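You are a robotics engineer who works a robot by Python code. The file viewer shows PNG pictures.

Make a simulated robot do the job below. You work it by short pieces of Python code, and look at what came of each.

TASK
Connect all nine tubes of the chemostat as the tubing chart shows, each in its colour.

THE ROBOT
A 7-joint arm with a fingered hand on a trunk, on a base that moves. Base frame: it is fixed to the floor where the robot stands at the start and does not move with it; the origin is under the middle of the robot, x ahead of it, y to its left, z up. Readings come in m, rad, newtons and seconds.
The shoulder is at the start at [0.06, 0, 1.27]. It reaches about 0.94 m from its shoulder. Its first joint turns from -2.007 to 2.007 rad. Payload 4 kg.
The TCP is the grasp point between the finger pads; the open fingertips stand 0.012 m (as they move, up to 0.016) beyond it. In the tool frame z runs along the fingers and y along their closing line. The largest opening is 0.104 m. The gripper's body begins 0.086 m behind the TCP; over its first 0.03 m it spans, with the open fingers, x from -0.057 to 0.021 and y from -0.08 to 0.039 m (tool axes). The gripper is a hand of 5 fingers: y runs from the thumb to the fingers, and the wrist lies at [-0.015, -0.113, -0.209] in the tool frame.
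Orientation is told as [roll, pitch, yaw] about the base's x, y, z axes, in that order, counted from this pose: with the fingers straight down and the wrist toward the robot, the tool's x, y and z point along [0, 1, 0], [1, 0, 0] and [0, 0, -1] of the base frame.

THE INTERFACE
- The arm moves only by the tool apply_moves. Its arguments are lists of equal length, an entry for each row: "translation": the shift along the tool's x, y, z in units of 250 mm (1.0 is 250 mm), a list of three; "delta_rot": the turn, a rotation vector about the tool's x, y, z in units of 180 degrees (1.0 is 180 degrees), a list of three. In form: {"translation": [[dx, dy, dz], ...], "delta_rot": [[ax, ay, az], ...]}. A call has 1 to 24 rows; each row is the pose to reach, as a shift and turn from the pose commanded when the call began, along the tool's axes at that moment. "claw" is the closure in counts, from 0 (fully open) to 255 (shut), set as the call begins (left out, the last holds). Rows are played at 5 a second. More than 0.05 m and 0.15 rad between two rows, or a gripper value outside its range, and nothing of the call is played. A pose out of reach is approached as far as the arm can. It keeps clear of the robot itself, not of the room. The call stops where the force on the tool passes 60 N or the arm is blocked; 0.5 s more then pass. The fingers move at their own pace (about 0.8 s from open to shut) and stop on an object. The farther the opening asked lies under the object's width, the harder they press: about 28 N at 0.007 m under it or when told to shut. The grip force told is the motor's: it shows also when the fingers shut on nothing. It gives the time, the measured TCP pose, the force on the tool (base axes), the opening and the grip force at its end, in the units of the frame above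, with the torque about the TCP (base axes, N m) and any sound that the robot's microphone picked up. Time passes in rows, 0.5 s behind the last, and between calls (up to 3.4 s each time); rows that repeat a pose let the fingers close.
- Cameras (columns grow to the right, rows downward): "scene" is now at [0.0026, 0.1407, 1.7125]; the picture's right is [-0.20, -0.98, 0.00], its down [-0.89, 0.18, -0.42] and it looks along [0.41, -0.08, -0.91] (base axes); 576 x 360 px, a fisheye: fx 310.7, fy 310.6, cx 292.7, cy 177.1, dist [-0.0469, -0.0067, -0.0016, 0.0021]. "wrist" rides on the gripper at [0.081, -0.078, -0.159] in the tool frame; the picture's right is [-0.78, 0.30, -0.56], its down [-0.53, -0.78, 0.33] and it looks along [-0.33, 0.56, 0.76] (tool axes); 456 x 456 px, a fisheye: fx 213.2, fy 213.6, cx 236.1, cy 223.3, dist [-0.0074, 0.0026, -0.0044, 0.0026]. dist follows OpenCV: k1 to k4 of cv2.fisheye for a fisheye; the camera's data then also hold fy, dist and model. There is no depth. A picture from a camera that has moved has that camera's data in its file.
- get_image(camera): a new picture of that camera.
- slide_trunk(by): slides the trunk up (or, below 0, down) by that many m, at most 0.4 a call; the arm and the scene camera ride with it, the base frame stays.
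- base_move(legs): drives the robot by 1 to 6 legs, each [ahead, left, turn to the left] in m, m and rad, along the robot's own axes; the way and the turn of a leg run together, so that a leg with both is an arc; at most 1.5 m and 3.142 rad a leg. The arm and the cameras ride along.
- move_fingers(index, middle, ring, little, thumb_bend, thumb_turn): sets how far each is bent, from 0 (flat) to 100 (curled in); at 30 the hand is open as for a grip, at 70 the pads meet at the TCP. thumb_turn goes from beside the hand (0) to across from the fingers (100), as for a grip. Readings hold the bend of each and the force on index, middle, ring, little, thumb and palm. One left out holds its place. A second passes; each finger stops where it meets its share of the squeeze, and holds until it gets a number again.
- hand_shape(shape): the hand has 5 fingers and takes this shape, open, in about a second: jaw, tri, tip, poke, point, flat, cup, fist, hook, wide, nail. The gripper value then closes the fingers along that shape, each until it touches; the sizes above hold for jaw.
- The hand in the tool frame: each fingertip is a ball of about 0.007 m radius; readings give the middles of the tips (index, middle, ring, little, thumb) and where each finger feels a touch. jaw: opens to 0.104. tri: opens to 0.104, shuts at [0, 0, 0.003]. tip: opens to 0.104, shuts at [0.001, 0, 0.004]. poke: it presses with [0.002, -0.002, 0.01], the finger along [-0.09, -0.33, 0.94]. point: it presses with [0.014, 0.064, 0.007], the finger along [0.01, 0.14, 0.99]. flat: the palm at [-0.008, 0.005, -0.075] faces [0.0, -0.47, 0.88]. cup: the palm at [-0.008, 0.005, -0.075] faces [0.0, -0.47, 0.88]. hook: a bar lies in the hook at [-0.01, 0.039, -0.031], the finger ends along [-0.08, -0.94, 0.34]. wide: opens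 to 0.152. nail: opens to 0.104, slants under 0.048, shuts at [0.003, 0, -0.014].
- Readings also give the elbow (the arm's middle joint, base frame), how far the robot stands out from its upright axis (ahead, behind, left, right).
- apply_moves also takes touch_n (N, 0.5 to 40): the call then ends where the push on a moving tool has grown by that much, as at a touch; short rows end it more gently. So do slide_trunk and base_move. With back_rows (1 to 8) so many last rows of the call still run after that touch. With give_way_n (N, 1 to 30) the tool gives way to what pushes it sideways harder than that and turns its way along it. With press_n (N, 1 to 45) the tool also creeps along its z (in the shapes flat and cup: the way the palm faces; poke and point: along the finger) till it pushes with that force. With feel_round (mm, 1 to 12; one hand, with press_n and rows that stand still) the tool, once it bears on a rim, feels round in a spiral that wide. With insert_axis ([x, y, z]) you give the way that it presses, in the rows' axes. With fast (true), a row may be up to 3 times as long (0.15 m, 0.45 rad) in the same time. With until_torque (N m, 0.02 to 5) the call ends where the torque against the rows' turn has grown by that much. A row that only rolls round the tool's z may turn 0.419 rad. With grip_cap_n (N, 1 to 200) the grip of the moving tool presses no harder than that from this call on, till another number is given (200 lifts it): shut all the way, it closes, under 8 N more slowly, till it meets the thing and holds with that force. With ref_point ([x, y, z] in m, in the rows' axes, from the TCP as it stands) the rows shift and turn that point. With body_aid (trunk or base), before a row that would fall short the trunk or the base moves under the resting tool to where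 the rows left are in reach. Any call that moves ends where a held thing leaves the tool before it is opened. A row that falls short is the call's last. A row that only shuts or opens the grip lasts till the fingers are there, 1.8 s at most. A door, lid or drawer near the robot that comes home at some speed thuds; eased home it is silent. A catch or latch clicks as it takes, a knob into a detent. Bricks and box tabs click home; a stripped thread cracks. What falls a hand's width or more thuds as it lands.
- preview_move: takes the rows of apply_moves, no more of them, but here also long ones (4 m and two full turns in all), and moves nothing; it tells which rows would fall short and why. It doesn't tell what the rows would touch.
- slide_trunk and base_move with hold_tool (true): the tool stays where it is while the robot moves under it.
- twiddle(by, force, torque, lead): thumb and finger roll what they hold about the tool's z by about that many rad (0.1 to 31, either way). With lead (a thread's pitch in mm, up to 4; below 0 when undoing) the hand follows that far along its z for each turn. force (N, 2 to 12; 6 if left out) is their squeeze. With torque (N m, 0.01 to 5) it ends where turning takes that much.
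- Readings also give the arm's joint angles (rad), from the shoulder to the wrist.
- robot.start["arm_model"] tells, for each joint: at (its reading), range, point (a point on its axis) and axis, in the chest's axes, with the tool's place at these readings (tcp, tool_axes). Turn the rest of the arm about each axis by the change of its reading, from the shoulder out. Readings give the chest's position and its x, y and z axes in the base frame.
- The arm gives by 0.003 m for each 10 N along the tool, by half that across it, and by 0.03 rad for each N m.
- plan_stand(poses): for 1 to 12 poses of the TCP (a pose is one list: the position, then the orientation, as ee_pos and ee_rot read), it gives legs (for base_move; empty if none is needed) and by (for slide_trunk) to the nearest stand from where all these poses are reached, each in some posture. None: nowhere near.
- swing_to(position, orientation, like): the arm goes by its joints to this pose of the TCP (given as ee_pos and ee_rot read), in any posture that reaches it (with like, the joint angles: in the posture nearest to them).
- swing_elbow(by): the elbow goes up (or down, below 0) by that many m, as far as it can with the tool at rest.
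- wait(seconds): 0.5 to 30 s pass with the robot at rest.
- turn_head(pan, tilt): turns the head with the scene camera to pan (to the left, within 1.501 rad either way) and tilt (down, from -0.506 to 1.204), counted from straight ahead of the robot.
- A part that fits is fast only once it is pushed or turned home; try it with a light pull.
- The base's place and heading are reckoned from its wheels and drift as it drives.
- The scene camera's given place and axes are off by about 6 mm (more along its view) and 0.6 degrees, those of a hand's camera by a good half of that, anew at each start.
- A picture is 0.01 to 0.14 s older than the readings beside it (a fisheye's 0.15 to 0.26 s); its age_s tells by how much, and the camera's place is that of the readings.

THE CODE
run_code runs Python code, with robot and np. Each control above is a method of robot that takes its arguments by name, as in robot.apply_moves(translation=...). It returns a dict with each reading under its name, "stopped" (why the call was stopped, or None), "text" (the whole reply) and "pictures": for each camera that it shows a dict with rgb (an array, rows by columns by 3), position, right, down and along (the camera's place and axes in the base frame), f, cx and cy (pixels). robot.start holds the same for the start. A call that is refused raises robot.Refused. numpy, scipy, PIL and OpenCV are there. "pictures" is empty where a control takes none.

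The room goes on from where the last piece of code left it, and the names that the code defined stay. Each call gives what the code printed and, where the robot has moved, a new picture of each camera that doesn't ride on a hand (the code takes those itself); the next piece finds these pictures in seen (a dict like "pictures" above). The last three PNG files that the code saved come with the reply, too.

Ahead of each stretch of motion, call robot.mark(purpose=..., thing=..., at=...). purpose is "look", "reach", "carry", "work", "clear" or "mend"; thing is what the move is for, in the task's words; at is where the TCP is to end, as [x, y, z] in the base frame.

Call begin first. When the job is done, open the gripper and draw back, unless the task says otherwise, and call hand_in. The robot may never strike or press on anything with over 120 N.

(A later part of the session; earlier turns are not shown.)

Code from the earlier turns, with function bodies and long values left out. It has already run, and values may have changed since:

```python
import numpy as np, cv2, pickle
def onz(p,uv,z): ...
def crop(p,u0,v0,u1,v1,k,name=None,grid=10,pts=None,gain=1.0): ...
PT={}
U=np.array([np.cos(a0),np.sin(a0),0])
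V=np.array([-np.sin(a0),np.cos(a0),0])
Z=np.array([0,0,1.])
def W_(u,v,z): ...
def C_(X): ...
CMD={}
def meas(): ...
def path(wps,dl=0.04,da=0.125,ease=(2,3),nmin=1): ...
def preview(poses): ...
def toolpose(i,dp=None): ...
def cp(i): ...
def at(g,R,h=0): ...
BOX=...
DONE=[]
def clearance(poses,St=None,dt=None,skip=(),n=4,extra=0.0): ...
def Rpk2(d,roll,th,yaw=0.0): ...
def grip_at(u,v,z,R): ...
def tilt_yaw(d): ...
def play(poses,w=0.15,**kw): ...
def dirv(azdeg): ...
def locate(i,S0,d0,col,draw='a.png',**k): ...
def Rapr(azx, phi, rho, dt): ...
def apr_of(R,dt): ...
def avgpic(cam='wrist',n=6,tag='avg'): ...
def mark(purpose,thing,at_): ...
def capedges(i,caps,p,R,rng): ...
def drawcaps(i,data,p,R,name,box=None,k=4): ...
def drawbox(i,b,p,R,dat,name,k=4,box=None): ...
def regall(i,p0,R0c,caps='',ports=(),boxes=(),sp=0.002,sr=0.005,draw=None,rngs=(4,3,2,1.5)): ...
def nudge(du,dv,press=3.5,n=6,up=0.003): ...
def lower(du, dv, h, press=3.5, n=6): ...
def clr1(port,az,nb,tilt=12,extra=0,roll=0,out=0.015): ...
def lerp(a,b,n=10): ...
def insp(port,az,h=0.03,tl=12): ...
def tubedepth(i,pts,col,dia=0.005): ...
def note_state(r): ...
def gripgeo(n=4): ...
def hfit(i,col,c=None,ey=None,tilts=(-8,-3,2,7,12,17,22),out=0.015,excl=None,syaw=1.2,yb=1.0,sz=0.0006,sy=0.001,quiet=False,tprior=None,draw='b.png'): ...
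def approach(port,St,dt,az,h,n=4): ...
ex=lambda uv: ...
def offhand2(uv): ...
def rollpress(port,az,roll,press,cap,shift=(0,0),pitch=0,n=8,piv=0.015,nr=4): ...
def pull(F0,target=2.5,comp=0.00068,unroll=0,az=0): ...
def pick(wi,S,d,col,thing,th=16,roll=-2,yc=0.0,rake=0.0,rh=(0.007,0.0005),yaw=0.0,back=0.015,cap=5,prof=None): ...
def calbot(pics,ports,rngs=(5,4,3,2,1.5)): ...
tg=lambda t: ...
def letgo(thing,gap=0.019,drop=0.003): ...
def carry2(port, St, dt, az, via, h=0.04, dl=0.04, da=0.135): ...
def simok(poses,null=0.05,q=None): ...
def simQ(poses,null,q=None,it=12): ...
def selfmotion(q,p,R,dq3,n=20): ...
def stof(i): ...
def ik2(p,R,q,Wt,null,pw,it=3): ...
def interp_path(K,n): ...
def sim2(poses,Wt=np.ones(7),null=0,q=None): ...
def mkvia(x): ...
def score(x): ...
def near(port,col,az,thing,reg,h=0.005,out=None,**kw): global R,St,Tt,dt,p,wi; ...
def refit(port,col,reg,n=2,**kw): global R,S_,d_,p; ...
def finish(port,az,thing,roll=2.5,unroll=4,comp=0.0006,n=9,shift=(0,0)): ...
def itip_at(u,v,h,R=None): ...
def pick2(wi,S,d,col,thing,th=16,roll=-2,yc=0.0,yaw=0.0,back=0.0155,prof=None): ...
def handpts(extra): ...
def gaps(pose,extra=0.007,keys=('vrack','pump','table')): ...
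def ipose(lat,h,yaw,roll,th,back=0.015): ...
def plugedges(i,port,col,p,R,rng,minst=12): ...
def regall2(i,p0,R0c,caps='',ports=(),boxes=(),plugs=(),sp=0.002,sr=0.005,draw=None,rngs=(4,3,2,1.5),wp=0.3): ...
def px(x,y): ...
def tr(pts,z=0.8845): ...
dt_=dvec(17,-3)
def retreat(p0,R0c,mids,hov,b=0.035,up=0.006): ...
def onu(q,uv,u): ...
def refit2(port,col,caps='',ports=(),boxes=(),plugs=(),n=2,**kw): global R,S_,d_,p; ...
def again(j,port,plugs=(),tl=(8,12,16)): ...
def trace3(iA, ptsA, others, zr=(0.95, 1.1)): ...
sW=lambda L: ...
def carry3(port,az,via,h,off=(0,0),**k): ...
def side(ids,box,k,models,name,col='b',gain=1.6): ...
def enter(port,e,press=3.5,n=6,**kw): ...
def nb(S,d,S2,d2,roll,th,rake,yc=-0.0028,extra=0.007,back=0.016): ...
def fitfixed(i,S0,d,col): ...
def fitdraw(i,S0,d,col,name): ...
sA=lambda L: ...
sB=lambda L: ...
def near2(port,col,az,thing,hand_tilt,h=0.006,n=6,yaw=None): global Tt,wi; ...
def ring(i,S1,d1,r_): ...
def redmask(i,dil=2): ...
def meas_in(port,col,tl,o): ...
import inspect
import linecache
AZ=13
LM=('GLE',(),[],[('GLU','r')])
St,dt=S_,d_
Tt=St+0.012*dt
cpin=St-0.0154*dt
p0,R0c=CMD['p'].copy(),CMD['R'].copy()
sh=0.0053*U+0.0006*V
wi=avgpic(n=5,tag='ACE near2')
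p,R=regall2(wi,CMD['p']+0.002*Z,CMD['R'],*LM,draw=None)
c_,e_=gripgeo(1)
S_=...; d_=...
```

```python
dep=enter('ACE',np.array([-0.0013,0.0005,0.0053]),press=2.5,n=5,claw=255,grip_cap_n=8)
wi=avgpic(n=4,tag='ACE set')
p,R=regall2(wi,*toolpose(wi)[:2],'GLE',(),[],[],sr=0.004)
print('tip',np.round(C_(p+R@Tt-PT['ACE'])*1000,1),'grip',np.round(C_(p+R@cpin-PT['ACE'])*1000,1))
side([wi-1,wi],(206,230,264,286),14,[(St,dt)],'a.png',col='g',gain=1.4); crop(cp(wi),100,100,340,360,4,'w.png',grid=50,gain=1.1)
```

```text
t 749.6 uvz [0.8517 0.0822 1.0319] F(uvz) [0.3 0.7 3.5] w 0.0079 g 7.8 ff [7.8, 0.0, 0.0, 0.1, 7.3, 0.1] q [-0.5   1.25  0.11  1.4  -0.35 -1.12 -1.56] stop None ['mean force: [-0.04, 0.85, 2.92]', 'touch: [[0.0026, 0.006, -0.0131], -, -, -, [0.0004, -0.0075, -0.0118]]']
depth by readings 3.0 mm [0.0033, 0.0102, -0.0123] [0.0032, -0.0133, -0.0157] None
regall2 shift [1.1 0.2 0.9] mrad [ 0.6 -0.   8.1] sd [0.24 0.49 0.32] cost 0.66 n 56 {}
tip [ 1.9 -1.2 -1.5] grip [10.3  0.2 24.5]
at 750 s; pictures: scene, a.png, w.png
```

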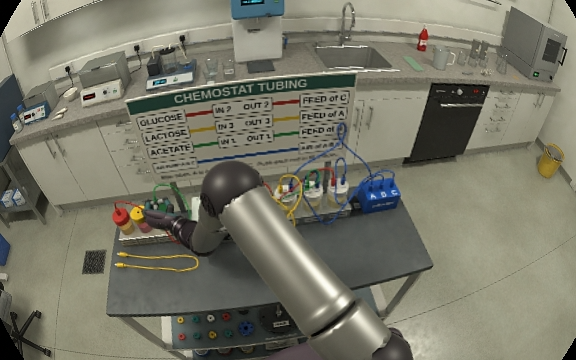

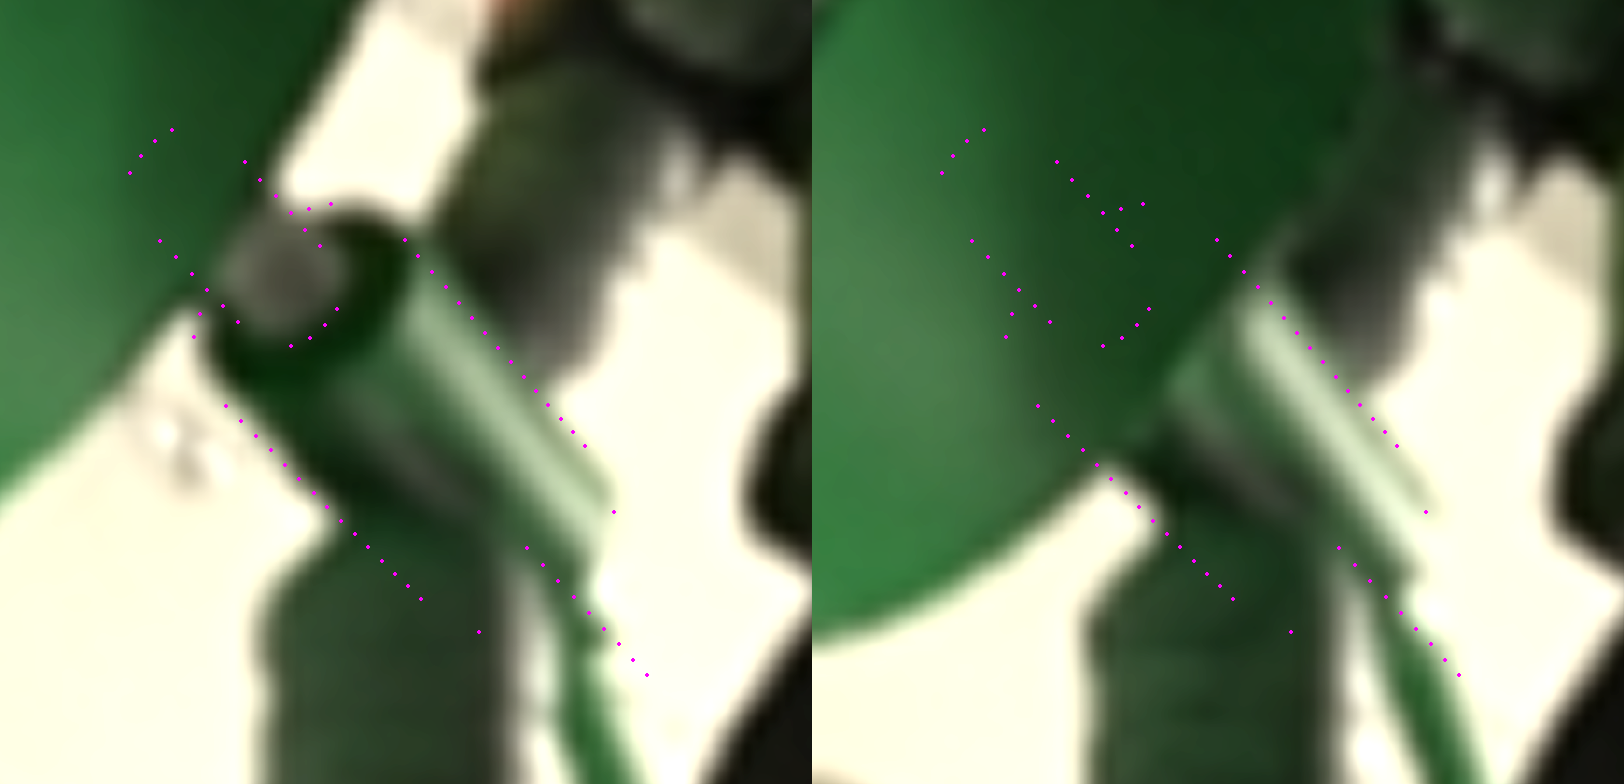

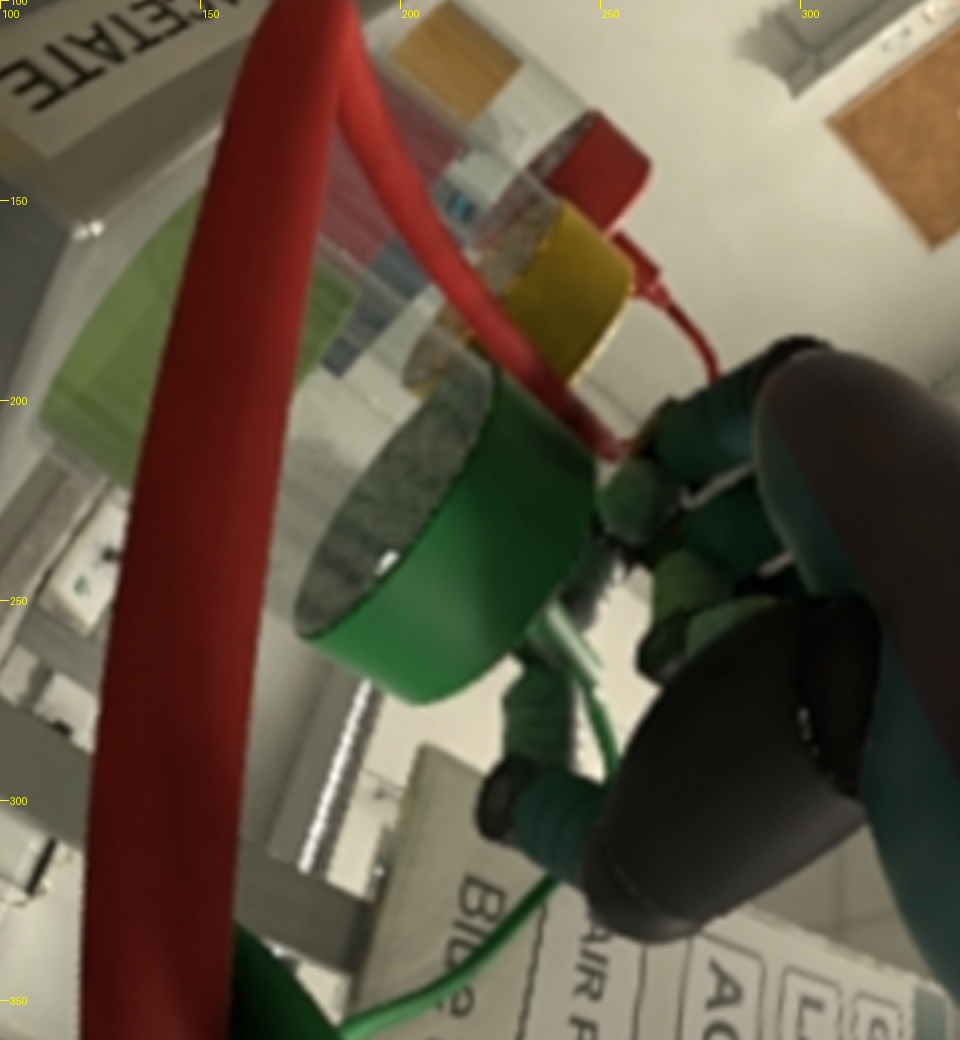

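```python
r=rollpress('ACE',AZ,1.5,3.0,8,shift=(-0.0098,0.0),pitch=9,n=9,piv=0.015,nr=8)
wi=avgpic(n=4,tag='ACE righted'); crop(cp(wi),100,100,340,360,4,'w.png',grid=50,gain=1.1)
p,R=regall2(wi,*toolpose(wi)[:2],'GLE',(),[],[],sr=0.004); c_,e_=gripgeo(1)
print('grip',np.round(C_(p+R@cpin-PT['ACE'])*1000,1),np.round(c_*1000,1),np.round(e_,3),'vertical in tool',np.round(tilt_yaw((-Z)@R),1))
dv=(-Z)@R; side([wi],(200,230,264,292),14,[(cpin+0.0154*dv,dv)],'a.png',col='g',gain=1.4)
```

```text
t 751.6 uvz [0.8422 0.0827 1.0285] F(uvz) [ 0.8 -1.2  0.9] w 0.0079 g 8.1 ff [7.1, 0.0, 0.0, 0.0, 7.6, 0.1] q [-0.48  1.18  0.14  1.46 -0.36 -1.   -1.47] stop None ['touch: [[0.0033, 0.006, -0.0142], -, -, -, [0.0016, -0.007, -0.0144]]']
sank 1.2 [0.0033, 0.0102, -0.0123] [0.0017, -0.0135, -0.0157] M about grip uvz [-0.008 -0.048  0.009] heard None
regall2 shift [ 2.5 -0.1  1. ] mrad [ 3.8 -0.3 10.4] sd [0.27 0.41 0.21] cost 0.56 n 60 {}
grip [ 2.   0.8 23.4] [  2.4  -0.5 -14.3] [0.067 0.988 0.142] vertical in tool [ 4.7 -0.7]
at 752 s; pictures: scene, w.png, a.png
```

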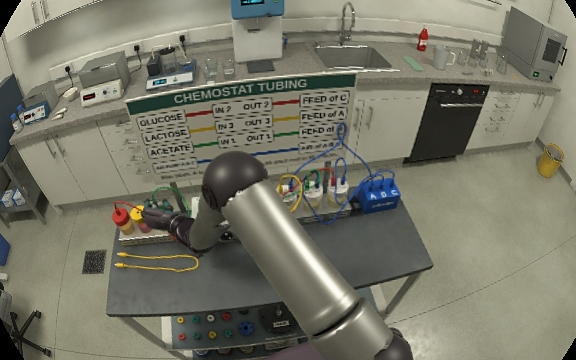

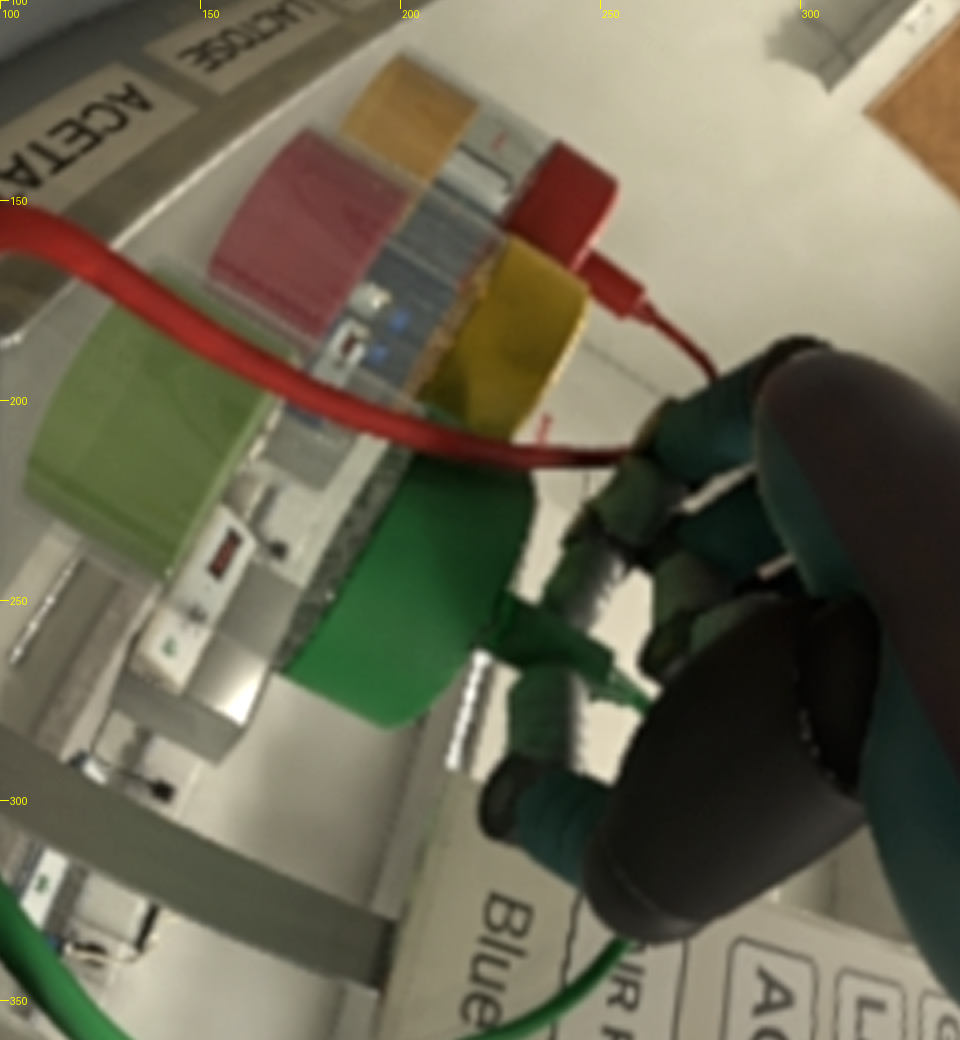

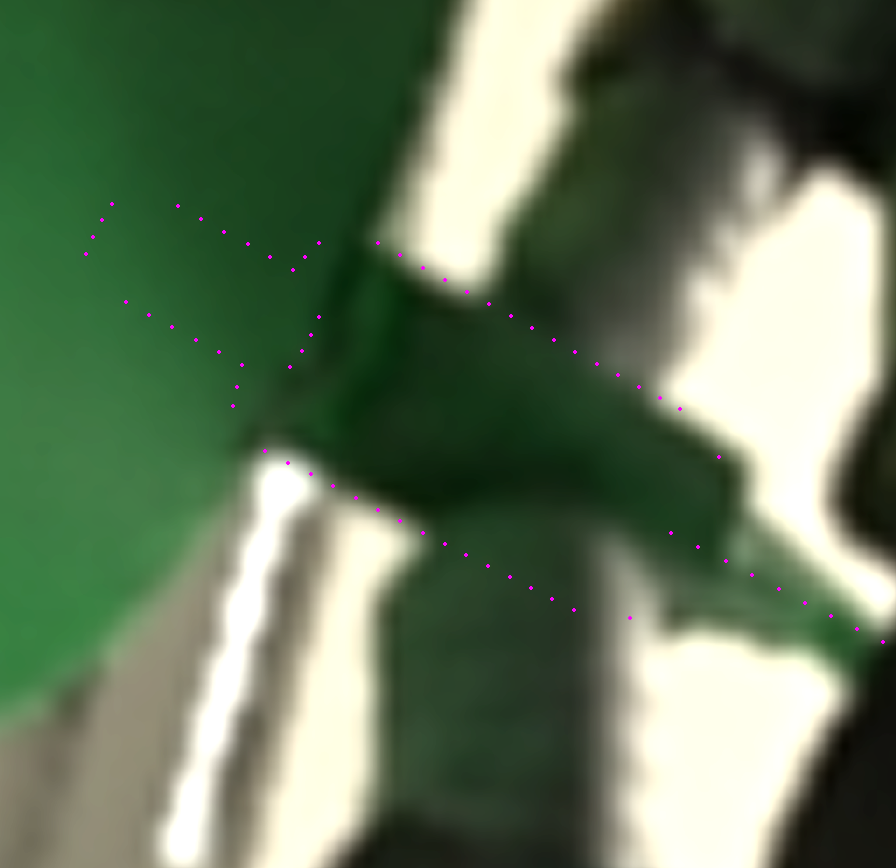

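```python
mark('work','green tube into ACETATE',insp('ACE',AZ,-0.012)[0])
r=finish('ACE',AZ,'green tube in ACETATE',roll=2.5,n=9,unroll=4,comp=0.00052,shift=(-0.0008,-0.0003))
wi=avgpic(n=3,tag='ACE home'); crop(cp(wi),100,100,340,360,4,'w.png',grid=50,gain=1.1)
p,R=regall2(wi,*toolpose(wi)[:2],'GLE',(),[],[],sr=0.004); c_,e_=gripgeo(1)
print('grip',np.round(C_(p+R@c_-PT['ACE'])*1000,1),np.round(c_*1000,1),np.round(e_,3),DONE)
```

```text
t 753.8 uvz [0.8428 0.0839 1.018 ] F(uvz) [ 1.2 -1.1 13.4] w 0.0071 g 24.0 ff [19.5, 0.0, 0.0, 0.0, 22.3, 0.0] q [-0.48  1.23  0.15  1.43 -0.37 -1.04 -1.44] stop None ['mean force: [0.98, -1.24, 15.4]', 'touch: [[0.0035, 0.0058, -0.0143], -, -, -, [0.0, -0.0055, -0.015]]', 'heard: snap']
sank 10.6 [0.0028, 0.0101, -0.0145] [-0.0014, -0.0104, -0.0167] M about grip uvz [0.06  0.012 0.029] heard snap
t 755.3 uvz [0.8408 0.082  1.0193] F(uvz) [1.3 0.6 2.3] w 0.0065 g 9.4 ff [9.5, 0.0, 0.1, 0.1, 8.6, 0.0] q [-0.49  1.2   0.13  1.45 -0.36 -0.98 -1.48] stop None ['mean force: [0.3, 0.96, 1.89]', 'touch: [[0.0035, 0.0053, -0.0138], -, -, -, [0.0017, -0.0069, -0.0153]]']
   err mm [-1.1 -0.2 -7.4] mrad [-5.5  1.7 -6.7]
rose 1.3 None mean F [0.3, 0.96, 1.89] [0.0027, 0.0097, -0.0131]
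regall2 shift [1.4 0.7 0.7] mrad [ 3.4 -0.1  5.2] sd [0.26 0.41 0.28] cost 0.48 n 55 {}
grip [-1.6  1.9 14.9] [  2.6  -0.8 -14.6] [0.014 0.994 0.11 ] ['OUT2', 'FC', 'AC', 'PC', 'IN2', 'GLU', 'AB', 'PB', 'FB', 'OUT1', 'PA', 'AA', 'FA', 'OUT3', 'IN1', 'ACE']
at 755 s; pictures: scene, w.png
```

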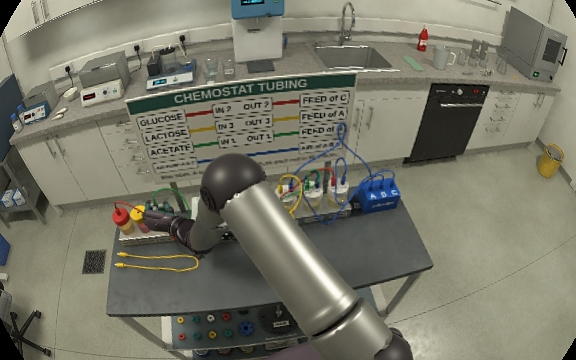

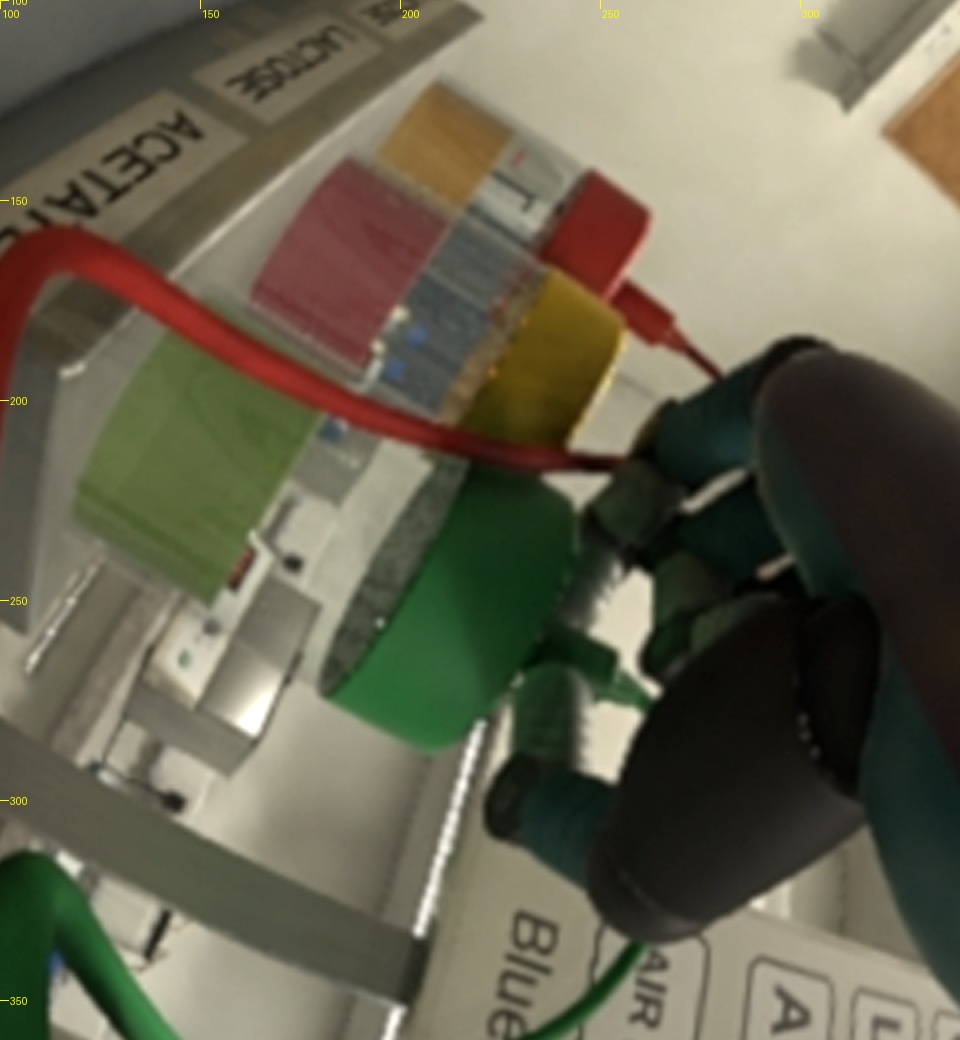

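```python
mark('work','light pull on the green tube in ACETATE',CMD['p']+0.003*Z)
r=pull(2.0,target=3.0,comp=0.00055,unroll=0,az=AZ)
wi=avgpic(n=3,tag='ACE pulled')
p,R=regall2(wi,*toolpose(wi)[:2],'GLE',(),[],[],sr=0.004); c_,e_=gripgeo(1)
print('grip',np.round(C_(p+R@c_-PT['ACE'])*1000,1))
si=avgpic('scene',n=6,tag='ACE done'); crop(cp(si),105,225,215,290,9,'a.png',grid=10,gain=1.2)
crop(cp(wi),0,0,456,456,2,'w.png',grid=50,gain=1.1)
```

```text
t 757.1 uvz [0.8411 0.0816 1.0196] F(uvz) [ 0.2 -0.5 -2.1] w 0.0069 g 9.2 ff [8.9, 0.0, 0.0, 0.1, 8.7, 0.0] q [-0.49  1.19  0.13  1.46 -0.36 -0.98 -1.48] stop None ['mean force: [0.09, -0.28, -3.0]', 'touch: [[0.0053, 0.0051, -0.0134], -, -, -, [0.003, -0.0077, -0.0132]]']
   err mm [ 0.3 -0.3 -0.5] mrad [ 3.1 -2.7  2.1]
rose 0.3 None mean F [0.09, -0.28, -3.0] [0.0041, 0.0102, -0.0128]
regall2 shift [2.  0.4 1.1] mrad [2.8 0.6 4.2] sd [0.25 0.4  0.24] cost 0.51 n 56 {}
grip [-0.5  0.9 14.7]
at 757 s; pictures: scene, a.png, w.png
```

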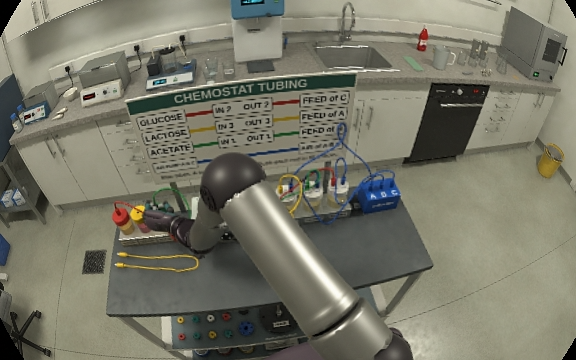

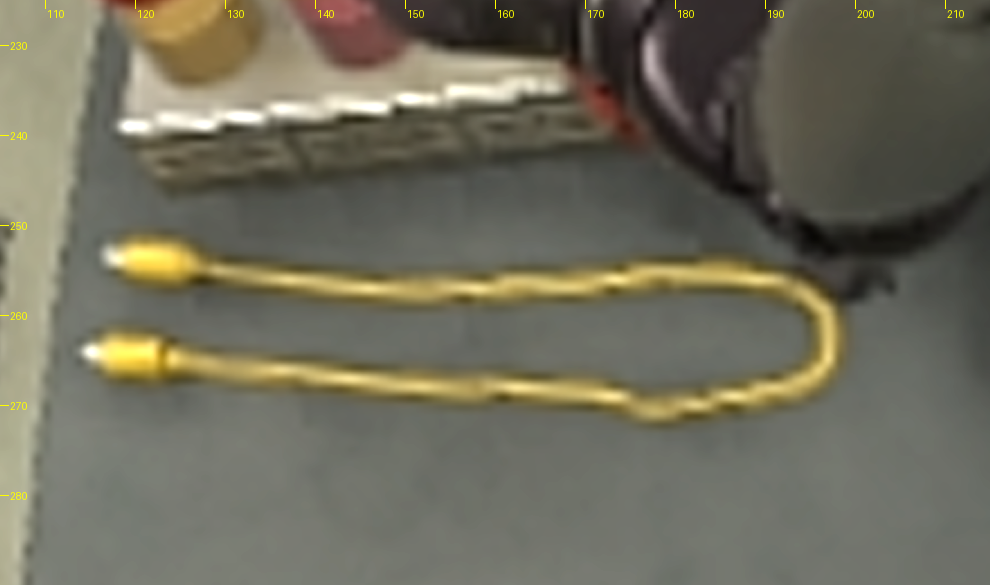

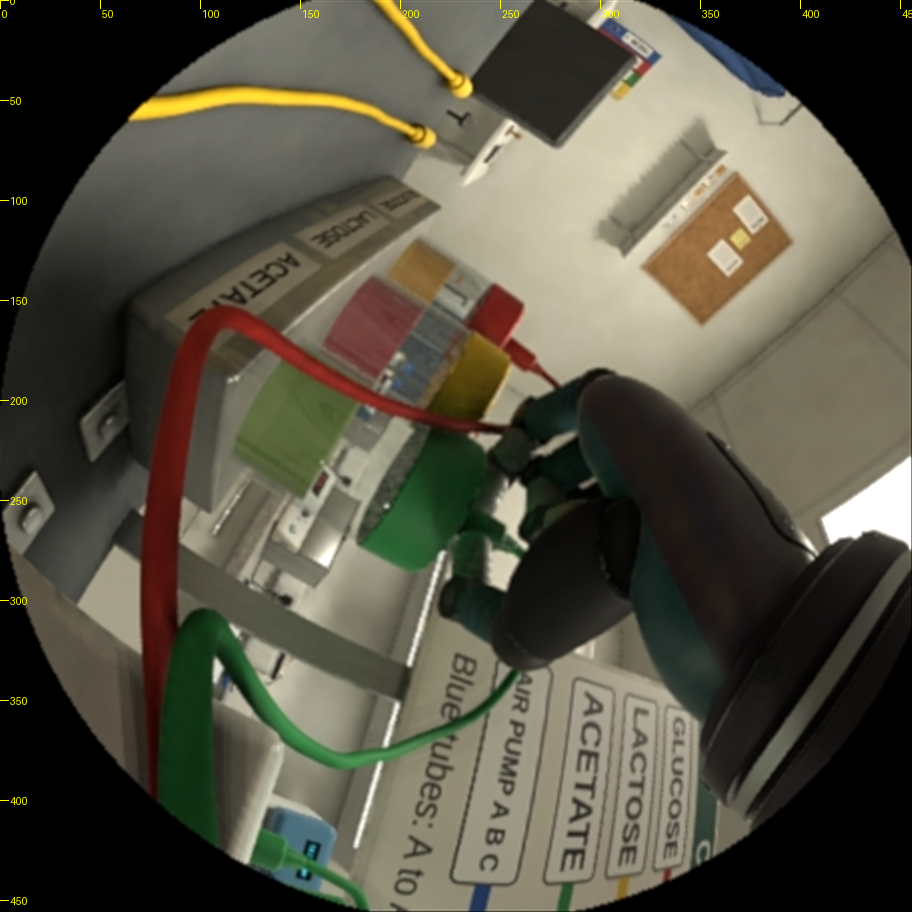

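```python
q=cp(si)
pl=[(127,254.5),(140,256),(152,257),(165,256.7),(178,255.5),(187,255.3),(193,256.5),(196.5,260),(197,264),(194.5,267.5),(188,269),(178,270.4),(170,269),(155,268),(140,266.5),(124,264.7)]
X=np.array([C_(np.ravel(onz(q,x,0.8845))) for x in pl]); print(np.round(X[:,:2],3).tolist(),np.linalg.norm(np.diff(X,axis=0),axis=1).sum())
Sb,db=locate(si,np.ravel(onz(q,(116,264.2),0.8883)),dirv(90),'y',rng=0.008,daz=15,sz=0.0004,sd_=0.03)
Sa,da_=locate(si,np.ravel(onz(q,(118.5,253.6),0.8883)),dirv(90),'y',rng=0.008,daz=15,sz=0.0004,sd_=0.03,draw='b.png')
print(C_(PT['y1b']),C_(PT['y1a']),{k:np.round(v,3).tolist() for k,v in BOX.items()})
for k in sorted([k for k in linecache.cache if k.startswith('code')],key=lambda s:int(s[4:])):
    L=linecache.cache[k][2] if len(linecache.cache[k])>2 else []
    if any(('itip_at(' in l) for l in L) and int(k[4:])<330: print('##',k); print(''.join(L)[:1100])
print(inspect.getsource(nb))
```

```text
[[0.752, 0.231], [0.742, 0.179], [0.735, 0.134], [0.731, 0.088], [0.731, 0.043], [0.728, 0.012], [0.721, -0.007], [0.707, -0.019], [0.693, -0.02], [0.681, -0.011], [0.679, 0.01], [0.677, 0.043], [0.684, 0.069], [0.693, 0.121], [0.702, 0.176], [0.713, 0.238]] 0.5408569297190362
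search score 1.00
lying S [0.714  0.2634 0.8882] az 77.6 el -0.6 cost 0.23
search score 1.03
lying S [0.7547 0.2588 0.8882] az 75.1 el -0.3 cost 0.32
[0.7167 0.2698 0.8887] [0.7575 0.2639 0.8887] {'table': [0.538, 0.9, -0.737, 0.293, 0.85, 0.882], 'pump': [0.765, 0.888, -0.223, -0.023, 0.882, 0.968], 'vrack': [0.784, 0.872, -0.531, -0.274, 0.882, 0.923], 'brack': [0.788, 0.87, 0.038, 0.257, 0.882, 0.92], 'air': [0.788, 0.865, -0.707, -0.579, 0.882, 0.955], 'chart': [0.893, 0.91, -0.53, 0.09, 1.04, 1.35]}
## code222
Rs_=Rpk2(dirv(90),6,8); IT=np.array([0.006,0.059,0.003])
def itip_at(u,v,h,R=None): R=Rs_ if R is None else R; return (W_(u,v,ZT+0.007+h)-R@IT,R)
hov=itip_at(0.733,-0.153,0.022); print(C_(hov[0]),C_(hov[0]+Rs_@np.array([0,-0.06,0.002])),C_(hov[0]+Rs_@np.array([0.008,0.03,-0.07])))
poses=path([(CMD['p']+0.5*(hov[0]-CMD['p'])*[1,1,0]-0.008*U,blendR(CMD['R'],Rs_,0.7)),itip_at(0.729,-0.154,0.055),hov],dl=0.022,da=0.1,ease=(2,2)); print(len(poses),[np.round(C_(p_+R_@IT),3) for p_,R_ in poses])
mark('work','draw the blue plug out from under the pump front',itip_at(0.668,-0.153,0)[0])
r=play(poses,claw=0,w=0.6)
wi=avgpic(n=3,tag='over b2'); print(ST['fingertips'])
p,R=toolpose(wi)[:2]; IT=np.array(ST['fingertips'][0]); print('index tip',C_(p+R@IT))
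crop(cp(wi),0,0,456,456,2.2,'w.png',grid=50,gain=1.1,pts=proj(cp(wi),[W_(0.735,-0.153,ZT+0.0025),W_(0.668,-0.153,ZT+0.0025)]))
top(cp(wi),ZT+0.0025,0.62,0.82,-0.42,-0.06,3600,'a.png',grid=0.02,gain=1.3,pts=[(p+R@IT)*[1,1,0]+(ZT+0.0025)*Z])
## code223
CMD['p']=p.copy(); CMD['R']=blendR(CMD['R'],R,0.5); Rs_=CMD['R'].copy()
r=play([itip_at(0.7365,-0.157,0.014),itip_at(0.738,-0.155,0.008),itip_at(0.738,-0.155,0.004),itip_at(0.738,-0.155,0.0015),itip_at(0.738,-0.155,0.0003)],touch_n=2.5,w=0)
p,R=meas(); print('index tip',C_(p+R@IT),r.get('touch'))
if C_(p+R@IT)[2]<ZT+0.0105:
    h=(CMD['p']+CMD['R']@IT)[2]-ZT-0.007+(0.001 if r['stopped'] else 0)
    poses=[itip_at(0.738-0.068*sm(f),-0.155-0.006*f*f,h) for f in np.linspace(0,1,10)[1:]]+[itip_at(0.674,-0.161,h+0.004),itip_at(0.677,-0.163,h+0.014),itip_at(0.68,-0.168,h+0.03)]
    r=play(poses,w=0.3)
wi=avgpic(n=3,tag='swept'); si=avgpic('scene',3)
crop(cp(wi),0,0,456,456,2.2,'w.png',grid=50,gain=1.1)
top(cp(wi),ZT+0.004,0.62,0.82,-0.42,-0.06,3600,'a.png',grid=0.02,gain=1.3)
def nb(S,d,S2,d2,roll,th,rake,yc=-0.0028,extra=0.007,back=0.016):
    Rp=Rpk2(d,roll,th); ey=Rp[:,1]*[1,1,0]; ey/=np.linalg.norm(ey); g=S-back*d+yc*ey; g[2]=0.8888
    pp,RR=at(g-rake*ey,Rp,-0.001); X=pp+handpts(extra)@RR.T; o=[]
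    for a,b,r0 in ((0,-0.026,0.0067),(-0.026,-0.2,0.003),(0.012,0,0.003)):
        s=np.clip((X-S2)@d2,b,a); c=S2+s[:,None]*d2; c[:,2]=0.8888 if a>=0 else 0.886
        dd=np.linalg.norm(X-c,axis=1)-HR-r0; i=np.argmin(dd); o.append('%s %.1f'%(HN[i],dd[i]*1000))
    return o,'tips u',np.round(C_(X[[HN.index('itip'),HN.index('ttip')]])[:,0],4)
at 757 s; pictures: a.png, b.png
```

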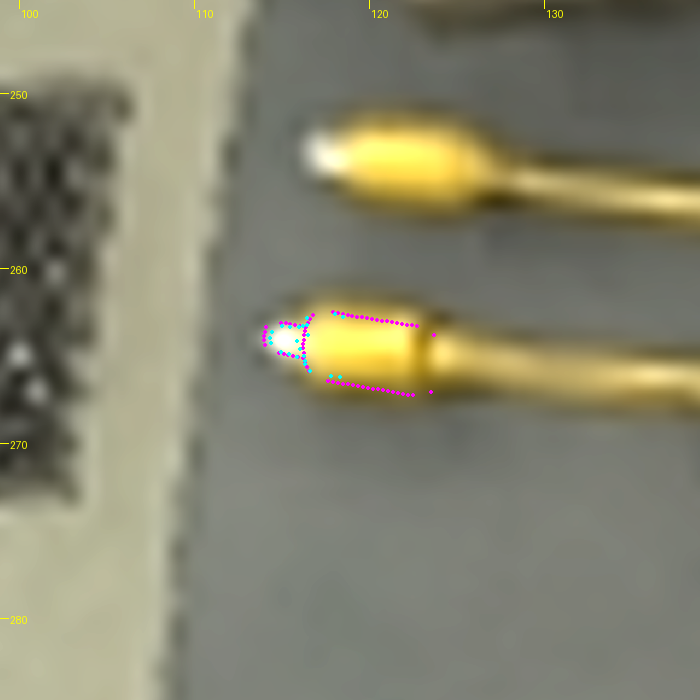

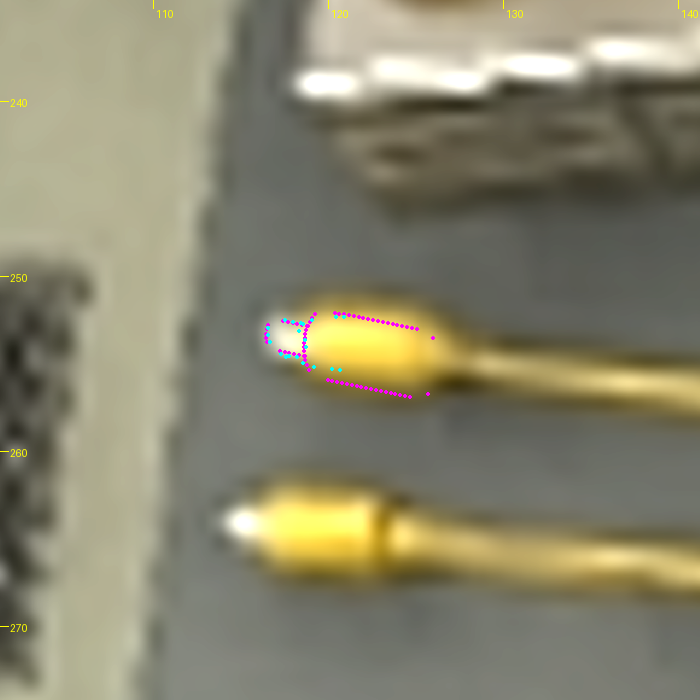

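```python
S=W_(0.7155,0.266,0.8883); d=dirv(82); S2=W_(0.756,0.261,0.8883); d2=dirv(82)
Rp=Rpk2(d,-1.5,17); g=S-0.016*d; g[2]=0.8888; hov=at(g-0.0028*Rp[:,1]*[1,1,0],Rp,0.027)
for ro in (-1.5,2): print(nb(S,d,S2,d2,ro,17,0.0015))
print(gaps(at(g-0.0043*Rp[:,1]*[1,1,0],Rp,-0.001),keys=('brack','table')))
p0=CMD['p']-0.001*Z; R0c=CMD['R'].copy(); print(apr_of(R0c,dt_),C_(R0c[:,2]))
mids=[(0.745,0.10,1.055,172,75,0),(0.70,0.19,1.005,120,28,0)]
ps=retreat(p0,R0c,mids,hov,b=0.035,up=0.012); print(len(ps))
clearance(ps,n=6,extra=0.007)
Q,e=sim2(ps); print(np.round(Q[::3],2),e); pv=preview(ps)
```

```text
(['idip -1.2', 'idip 6.5', 'idip 10.8'], 'tips u', array([0.7269, 0.6927]))
(['idip -2.4', 'idip 5.2', 'idip 10.1'], 'tips u', array([0.7269, 0.6928]))
['brack/ipip 23', 'table/itip -1', 'vA/palm 473']
(np.float64(-7.372464662866937), np.float64(77.51421574944388), np.float64(-159.2938721511272)) [ 0.9723  0.2152 -0.0916]
25
clearance: ['plug ACE/itip row0 10mm', 'bA/itip row0 11mm', 'bL/idip row0 20mm', 'table/itip row24 27mm', 'brack/ipip row24 29mm', 'bG/ipip row24 39mm']
[[-0.49  1.19  0.13  1.46 -0.36 -0.98 -1.48]
 [-0.54  1.05  0.18  1.67 -0.16 -0.99 -1.55]
 [-0.63  0.93  0.23  1.65  0.32 -0.72 -1.62]
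 [-0.78  0.9   0.17  1.53  0.95 -0.54 -1.81]
 [-0.82  0.95  0.2   1.35  1.59 -0.57 -2.11]
 [-0.79  1.05  0.32  1.16  1.88 -0.71 -2.13]
 [-0.83  1.16  0.31  1.01  1.97 -0.76 -1.86]
 [-0.89  1.29  0.25  0.89  1.98 -0.74 -1.47]
 [-0.94  1.4   0.2   0.77  1.99 -0.71 -1.18]] 1.243287842264243e-10
24 rows; every row is in reach
fingertips at the last pose, as now bent (base frame): [[0.583, 0.504, 0.918], [0.577, 0.476, 0.958], [0.578, 0.459, 0.959], [0.58, 0.446, 0.96], [0.562, 0.498, 0.919]]
at 757 s; pictures: scene
```

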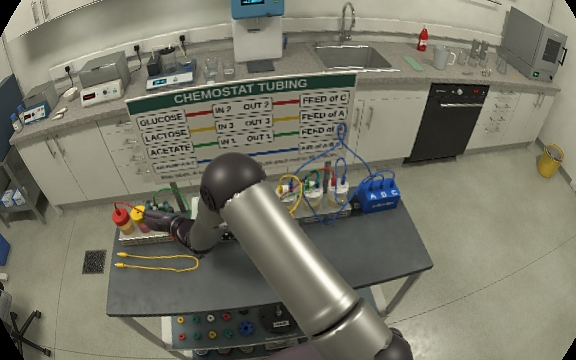

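```python
p0,R0c=letgo('green plug in ACETATE',gap=0.018,drop=0.001)
ps=path([(p0-0.035*R0c[:,2]*[1,1,0]+0.012*Z,R0c)]+[grip_at(m[0],m[1],m[2],Rapr(*m[3:],dt_)) for m in mids]+[hov],dl=0.043,da=0.138); print(len(ps))
mark('reach','yellow LACTOSE tube, front plug',at(g,Rp)[0])
r=play(ps,w=0.7)
wi=avgpic(n=3,tag='hover y1b'); crop(cp(wi),0,0,456,456,2,'w.png',grid=50,gain=1.1)
S,d=locate(wi,S,d,'y',rng=0.012,daz=18,sz=0.0004,sd_=0.03)
si=avgpic('scene',n=4,tag='hover y1b'); crop(cp(si),100,160,400,330,3,'b.png',grid=20,gain=1.2)
```

```text
t 758.5 uvz [0.8412 0.0813 1.0196] F(uvz) [-1.  -0.8  0.4] w 0.0194 g 0.1 ff [0.0, 0.0, 0.0, 0.1, 0.0, 0.0] q [-0.49  1.19  0.13  1.46 -0.36 -0.98 -1.48] stop None []
   err mm [ 0.4 -0.7  1. ] mrad [1.1 2.  1. ]
23
t 763.7 uvz [0.7117 0.2533 0.9026] F(uvz) [-0.3  1.   0.4] w 0.0194 g 0.1 ff [0.0, 0.1, 0.0, 0.0, 0.0, 0.0] q [-0.92  1.41  0.24  0.76  1.93 -0.73 -1.13] stop None []
   err mm [-0.2  1.1  1.4] mrad [-0.3 -1.9 -0.8]
search score 1.30
lying S [0.7126 0.2654 0.8877] az 81.4 el -2.0 cost 0.57
at 764 s; pictures: scene, w.png, a.png, b.png
```

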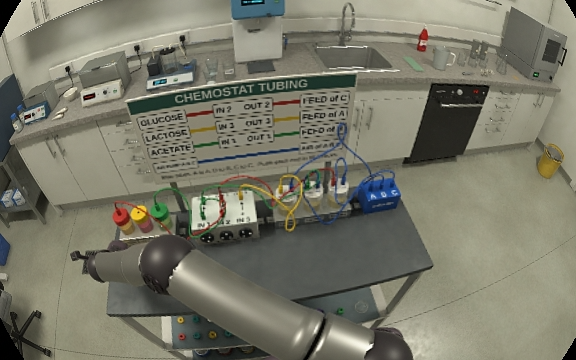

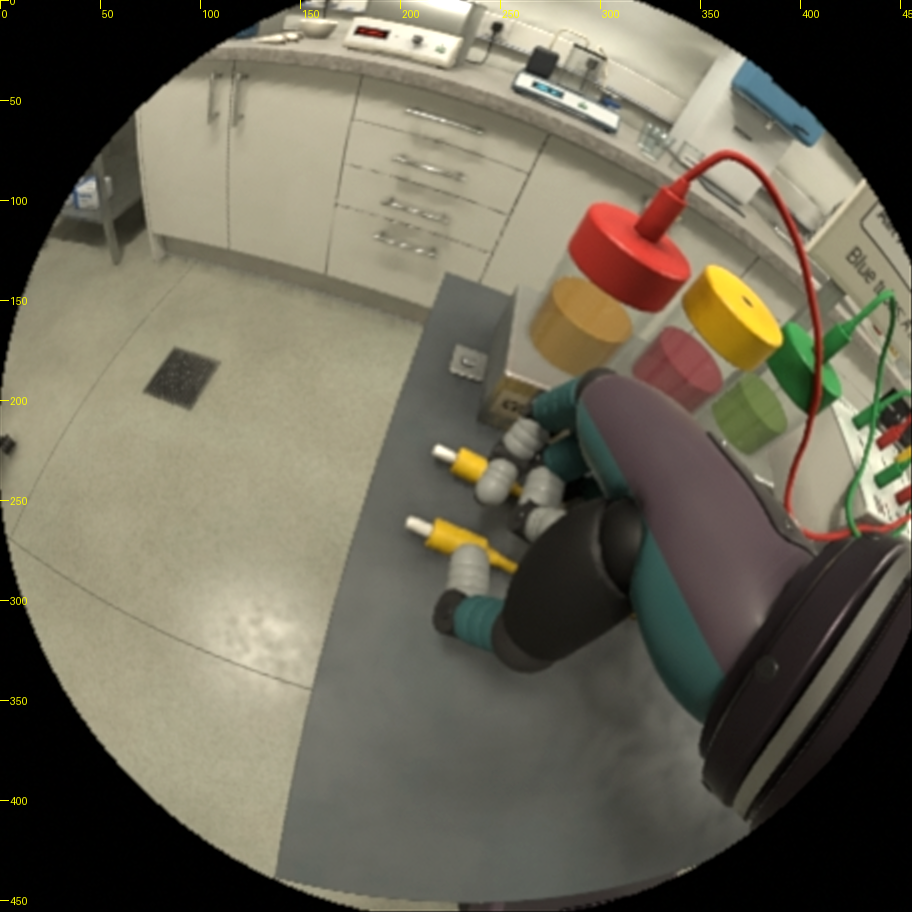

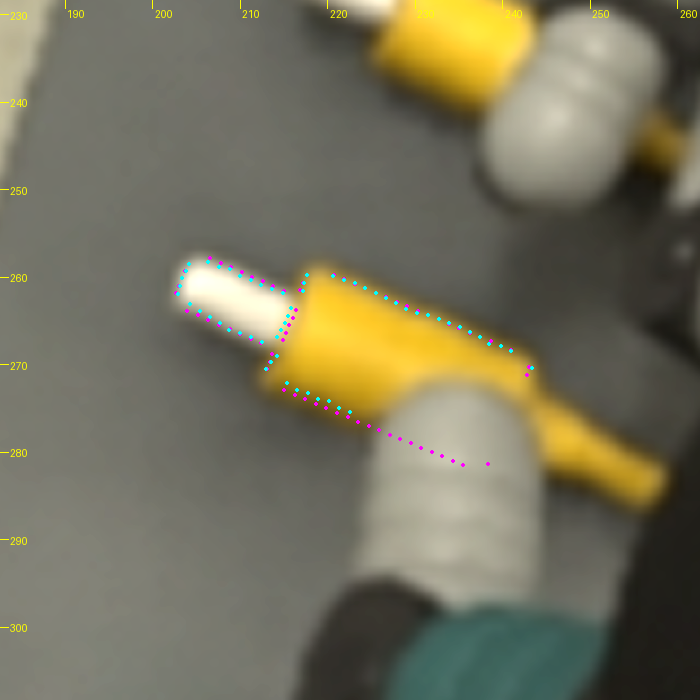

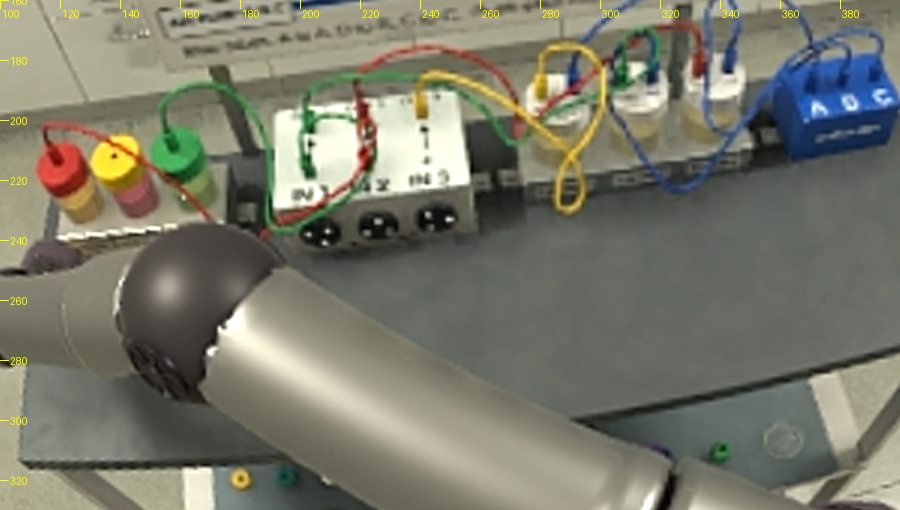

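```python
S[2]=0.8883; d=d*[1,1,0]; d/=np.linalg.norm(d)
S2,d2=locate(wi,W_(0.753,0.26,0.8883),dirv(82),'y',rng=0.008,daz=15,sz=0.0004,sd_=0.03,draw='a.png')
print(nb(S,d,S2,d2,-1.5,17,0.003))
res=pick(wi,S,d,'y','yellow LACTOSE tube, front plug',th=17,roll=-1.5,yc=-0.0028,rake=0.003,back=0.016)
if res: wi,St,dt=res
crop(cp(wi),160,190,320,340,6,'w.png',grid=50,gain=1.2)
```

```text
search score 1.22
lying S [0.7539 0.2613 0.8879] az 77.3 el -1.1 cost 0.71
(['idip -0.5', 'idip 6.0', 'idip 13.2'], 'tips u', array([0.7223, 0.6882]))
t 766.9 uvz [0.7065 0.2509 0.8737] F(uvz) [-0.3  1.   2.4] w 0.0191 g 0.0 ff [0.0, 0.1, 0.0, 0.0, 1.8, 0.1] q [-0.94  1.47  0.23  0.74  1.91 -0.71 -1.08] stop stopped in row 10: the force on the tool changed by as much as was asked; the commanded pose now lies on the row's line, as far along as the tool got ['touch: [-, -, -, -, [-0.0021, -0.0192, -0.0078]]', "stopped in row 10: the force on the tool changed by as much as was asked; the commanded pose now lies on the row's line, as far along as the tool got"]
pinch centre off goal mm [ 0.6 -1.2 -0.5] [None, None, None, None, [-0.0021, -0.0192, -0.0078]]
t 769.3 uvz [0.7076 0.2513 0.8735] F(uvz) [-0.2 -0.8  3.7] w 0.0097 g 4.7 ff [4.3, 0.1, 0.0, 0.1, 5.7, 0.1] q [-0.94  1.48  0.23  0.73  1.91 -0.71 -1.08] stop None ['mean force: [-0.12, -1.09, 3.55]', 'touch: [[0.0022, 0.0057, -0.0141], -, -, -, [0.0008, -0.0102, -0.0124]]']
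[0.0045, 0.0102, -0.0143] [0.0024, -0.0129, -0.0163] [[0.0022, 0.0057, -0.0141], None, None, None, [0.0008, -0.0102, -0.0124]]
contact middle [  1.5  -2.3 -13.2]
  start 17: tilt 23.6 yaw -2.8 out 15.7 tip [27.1 -2.4 -1.6] prior [ 2.4 -0.6  1.2  1.5] score 0.51
  start 21: tilt 23.7 yaw -3.0 out 15.7 tip [27.1 -2.4 -1.5] prior [ 2.4 -0.5  1.1  1.6] score 0.52
best tilt 23.6 yaw -2.8 tip [27.1 -2.4 -1.6] score 0.51
at 769 s; pictures: scene, a.png, b.png, w.png
```

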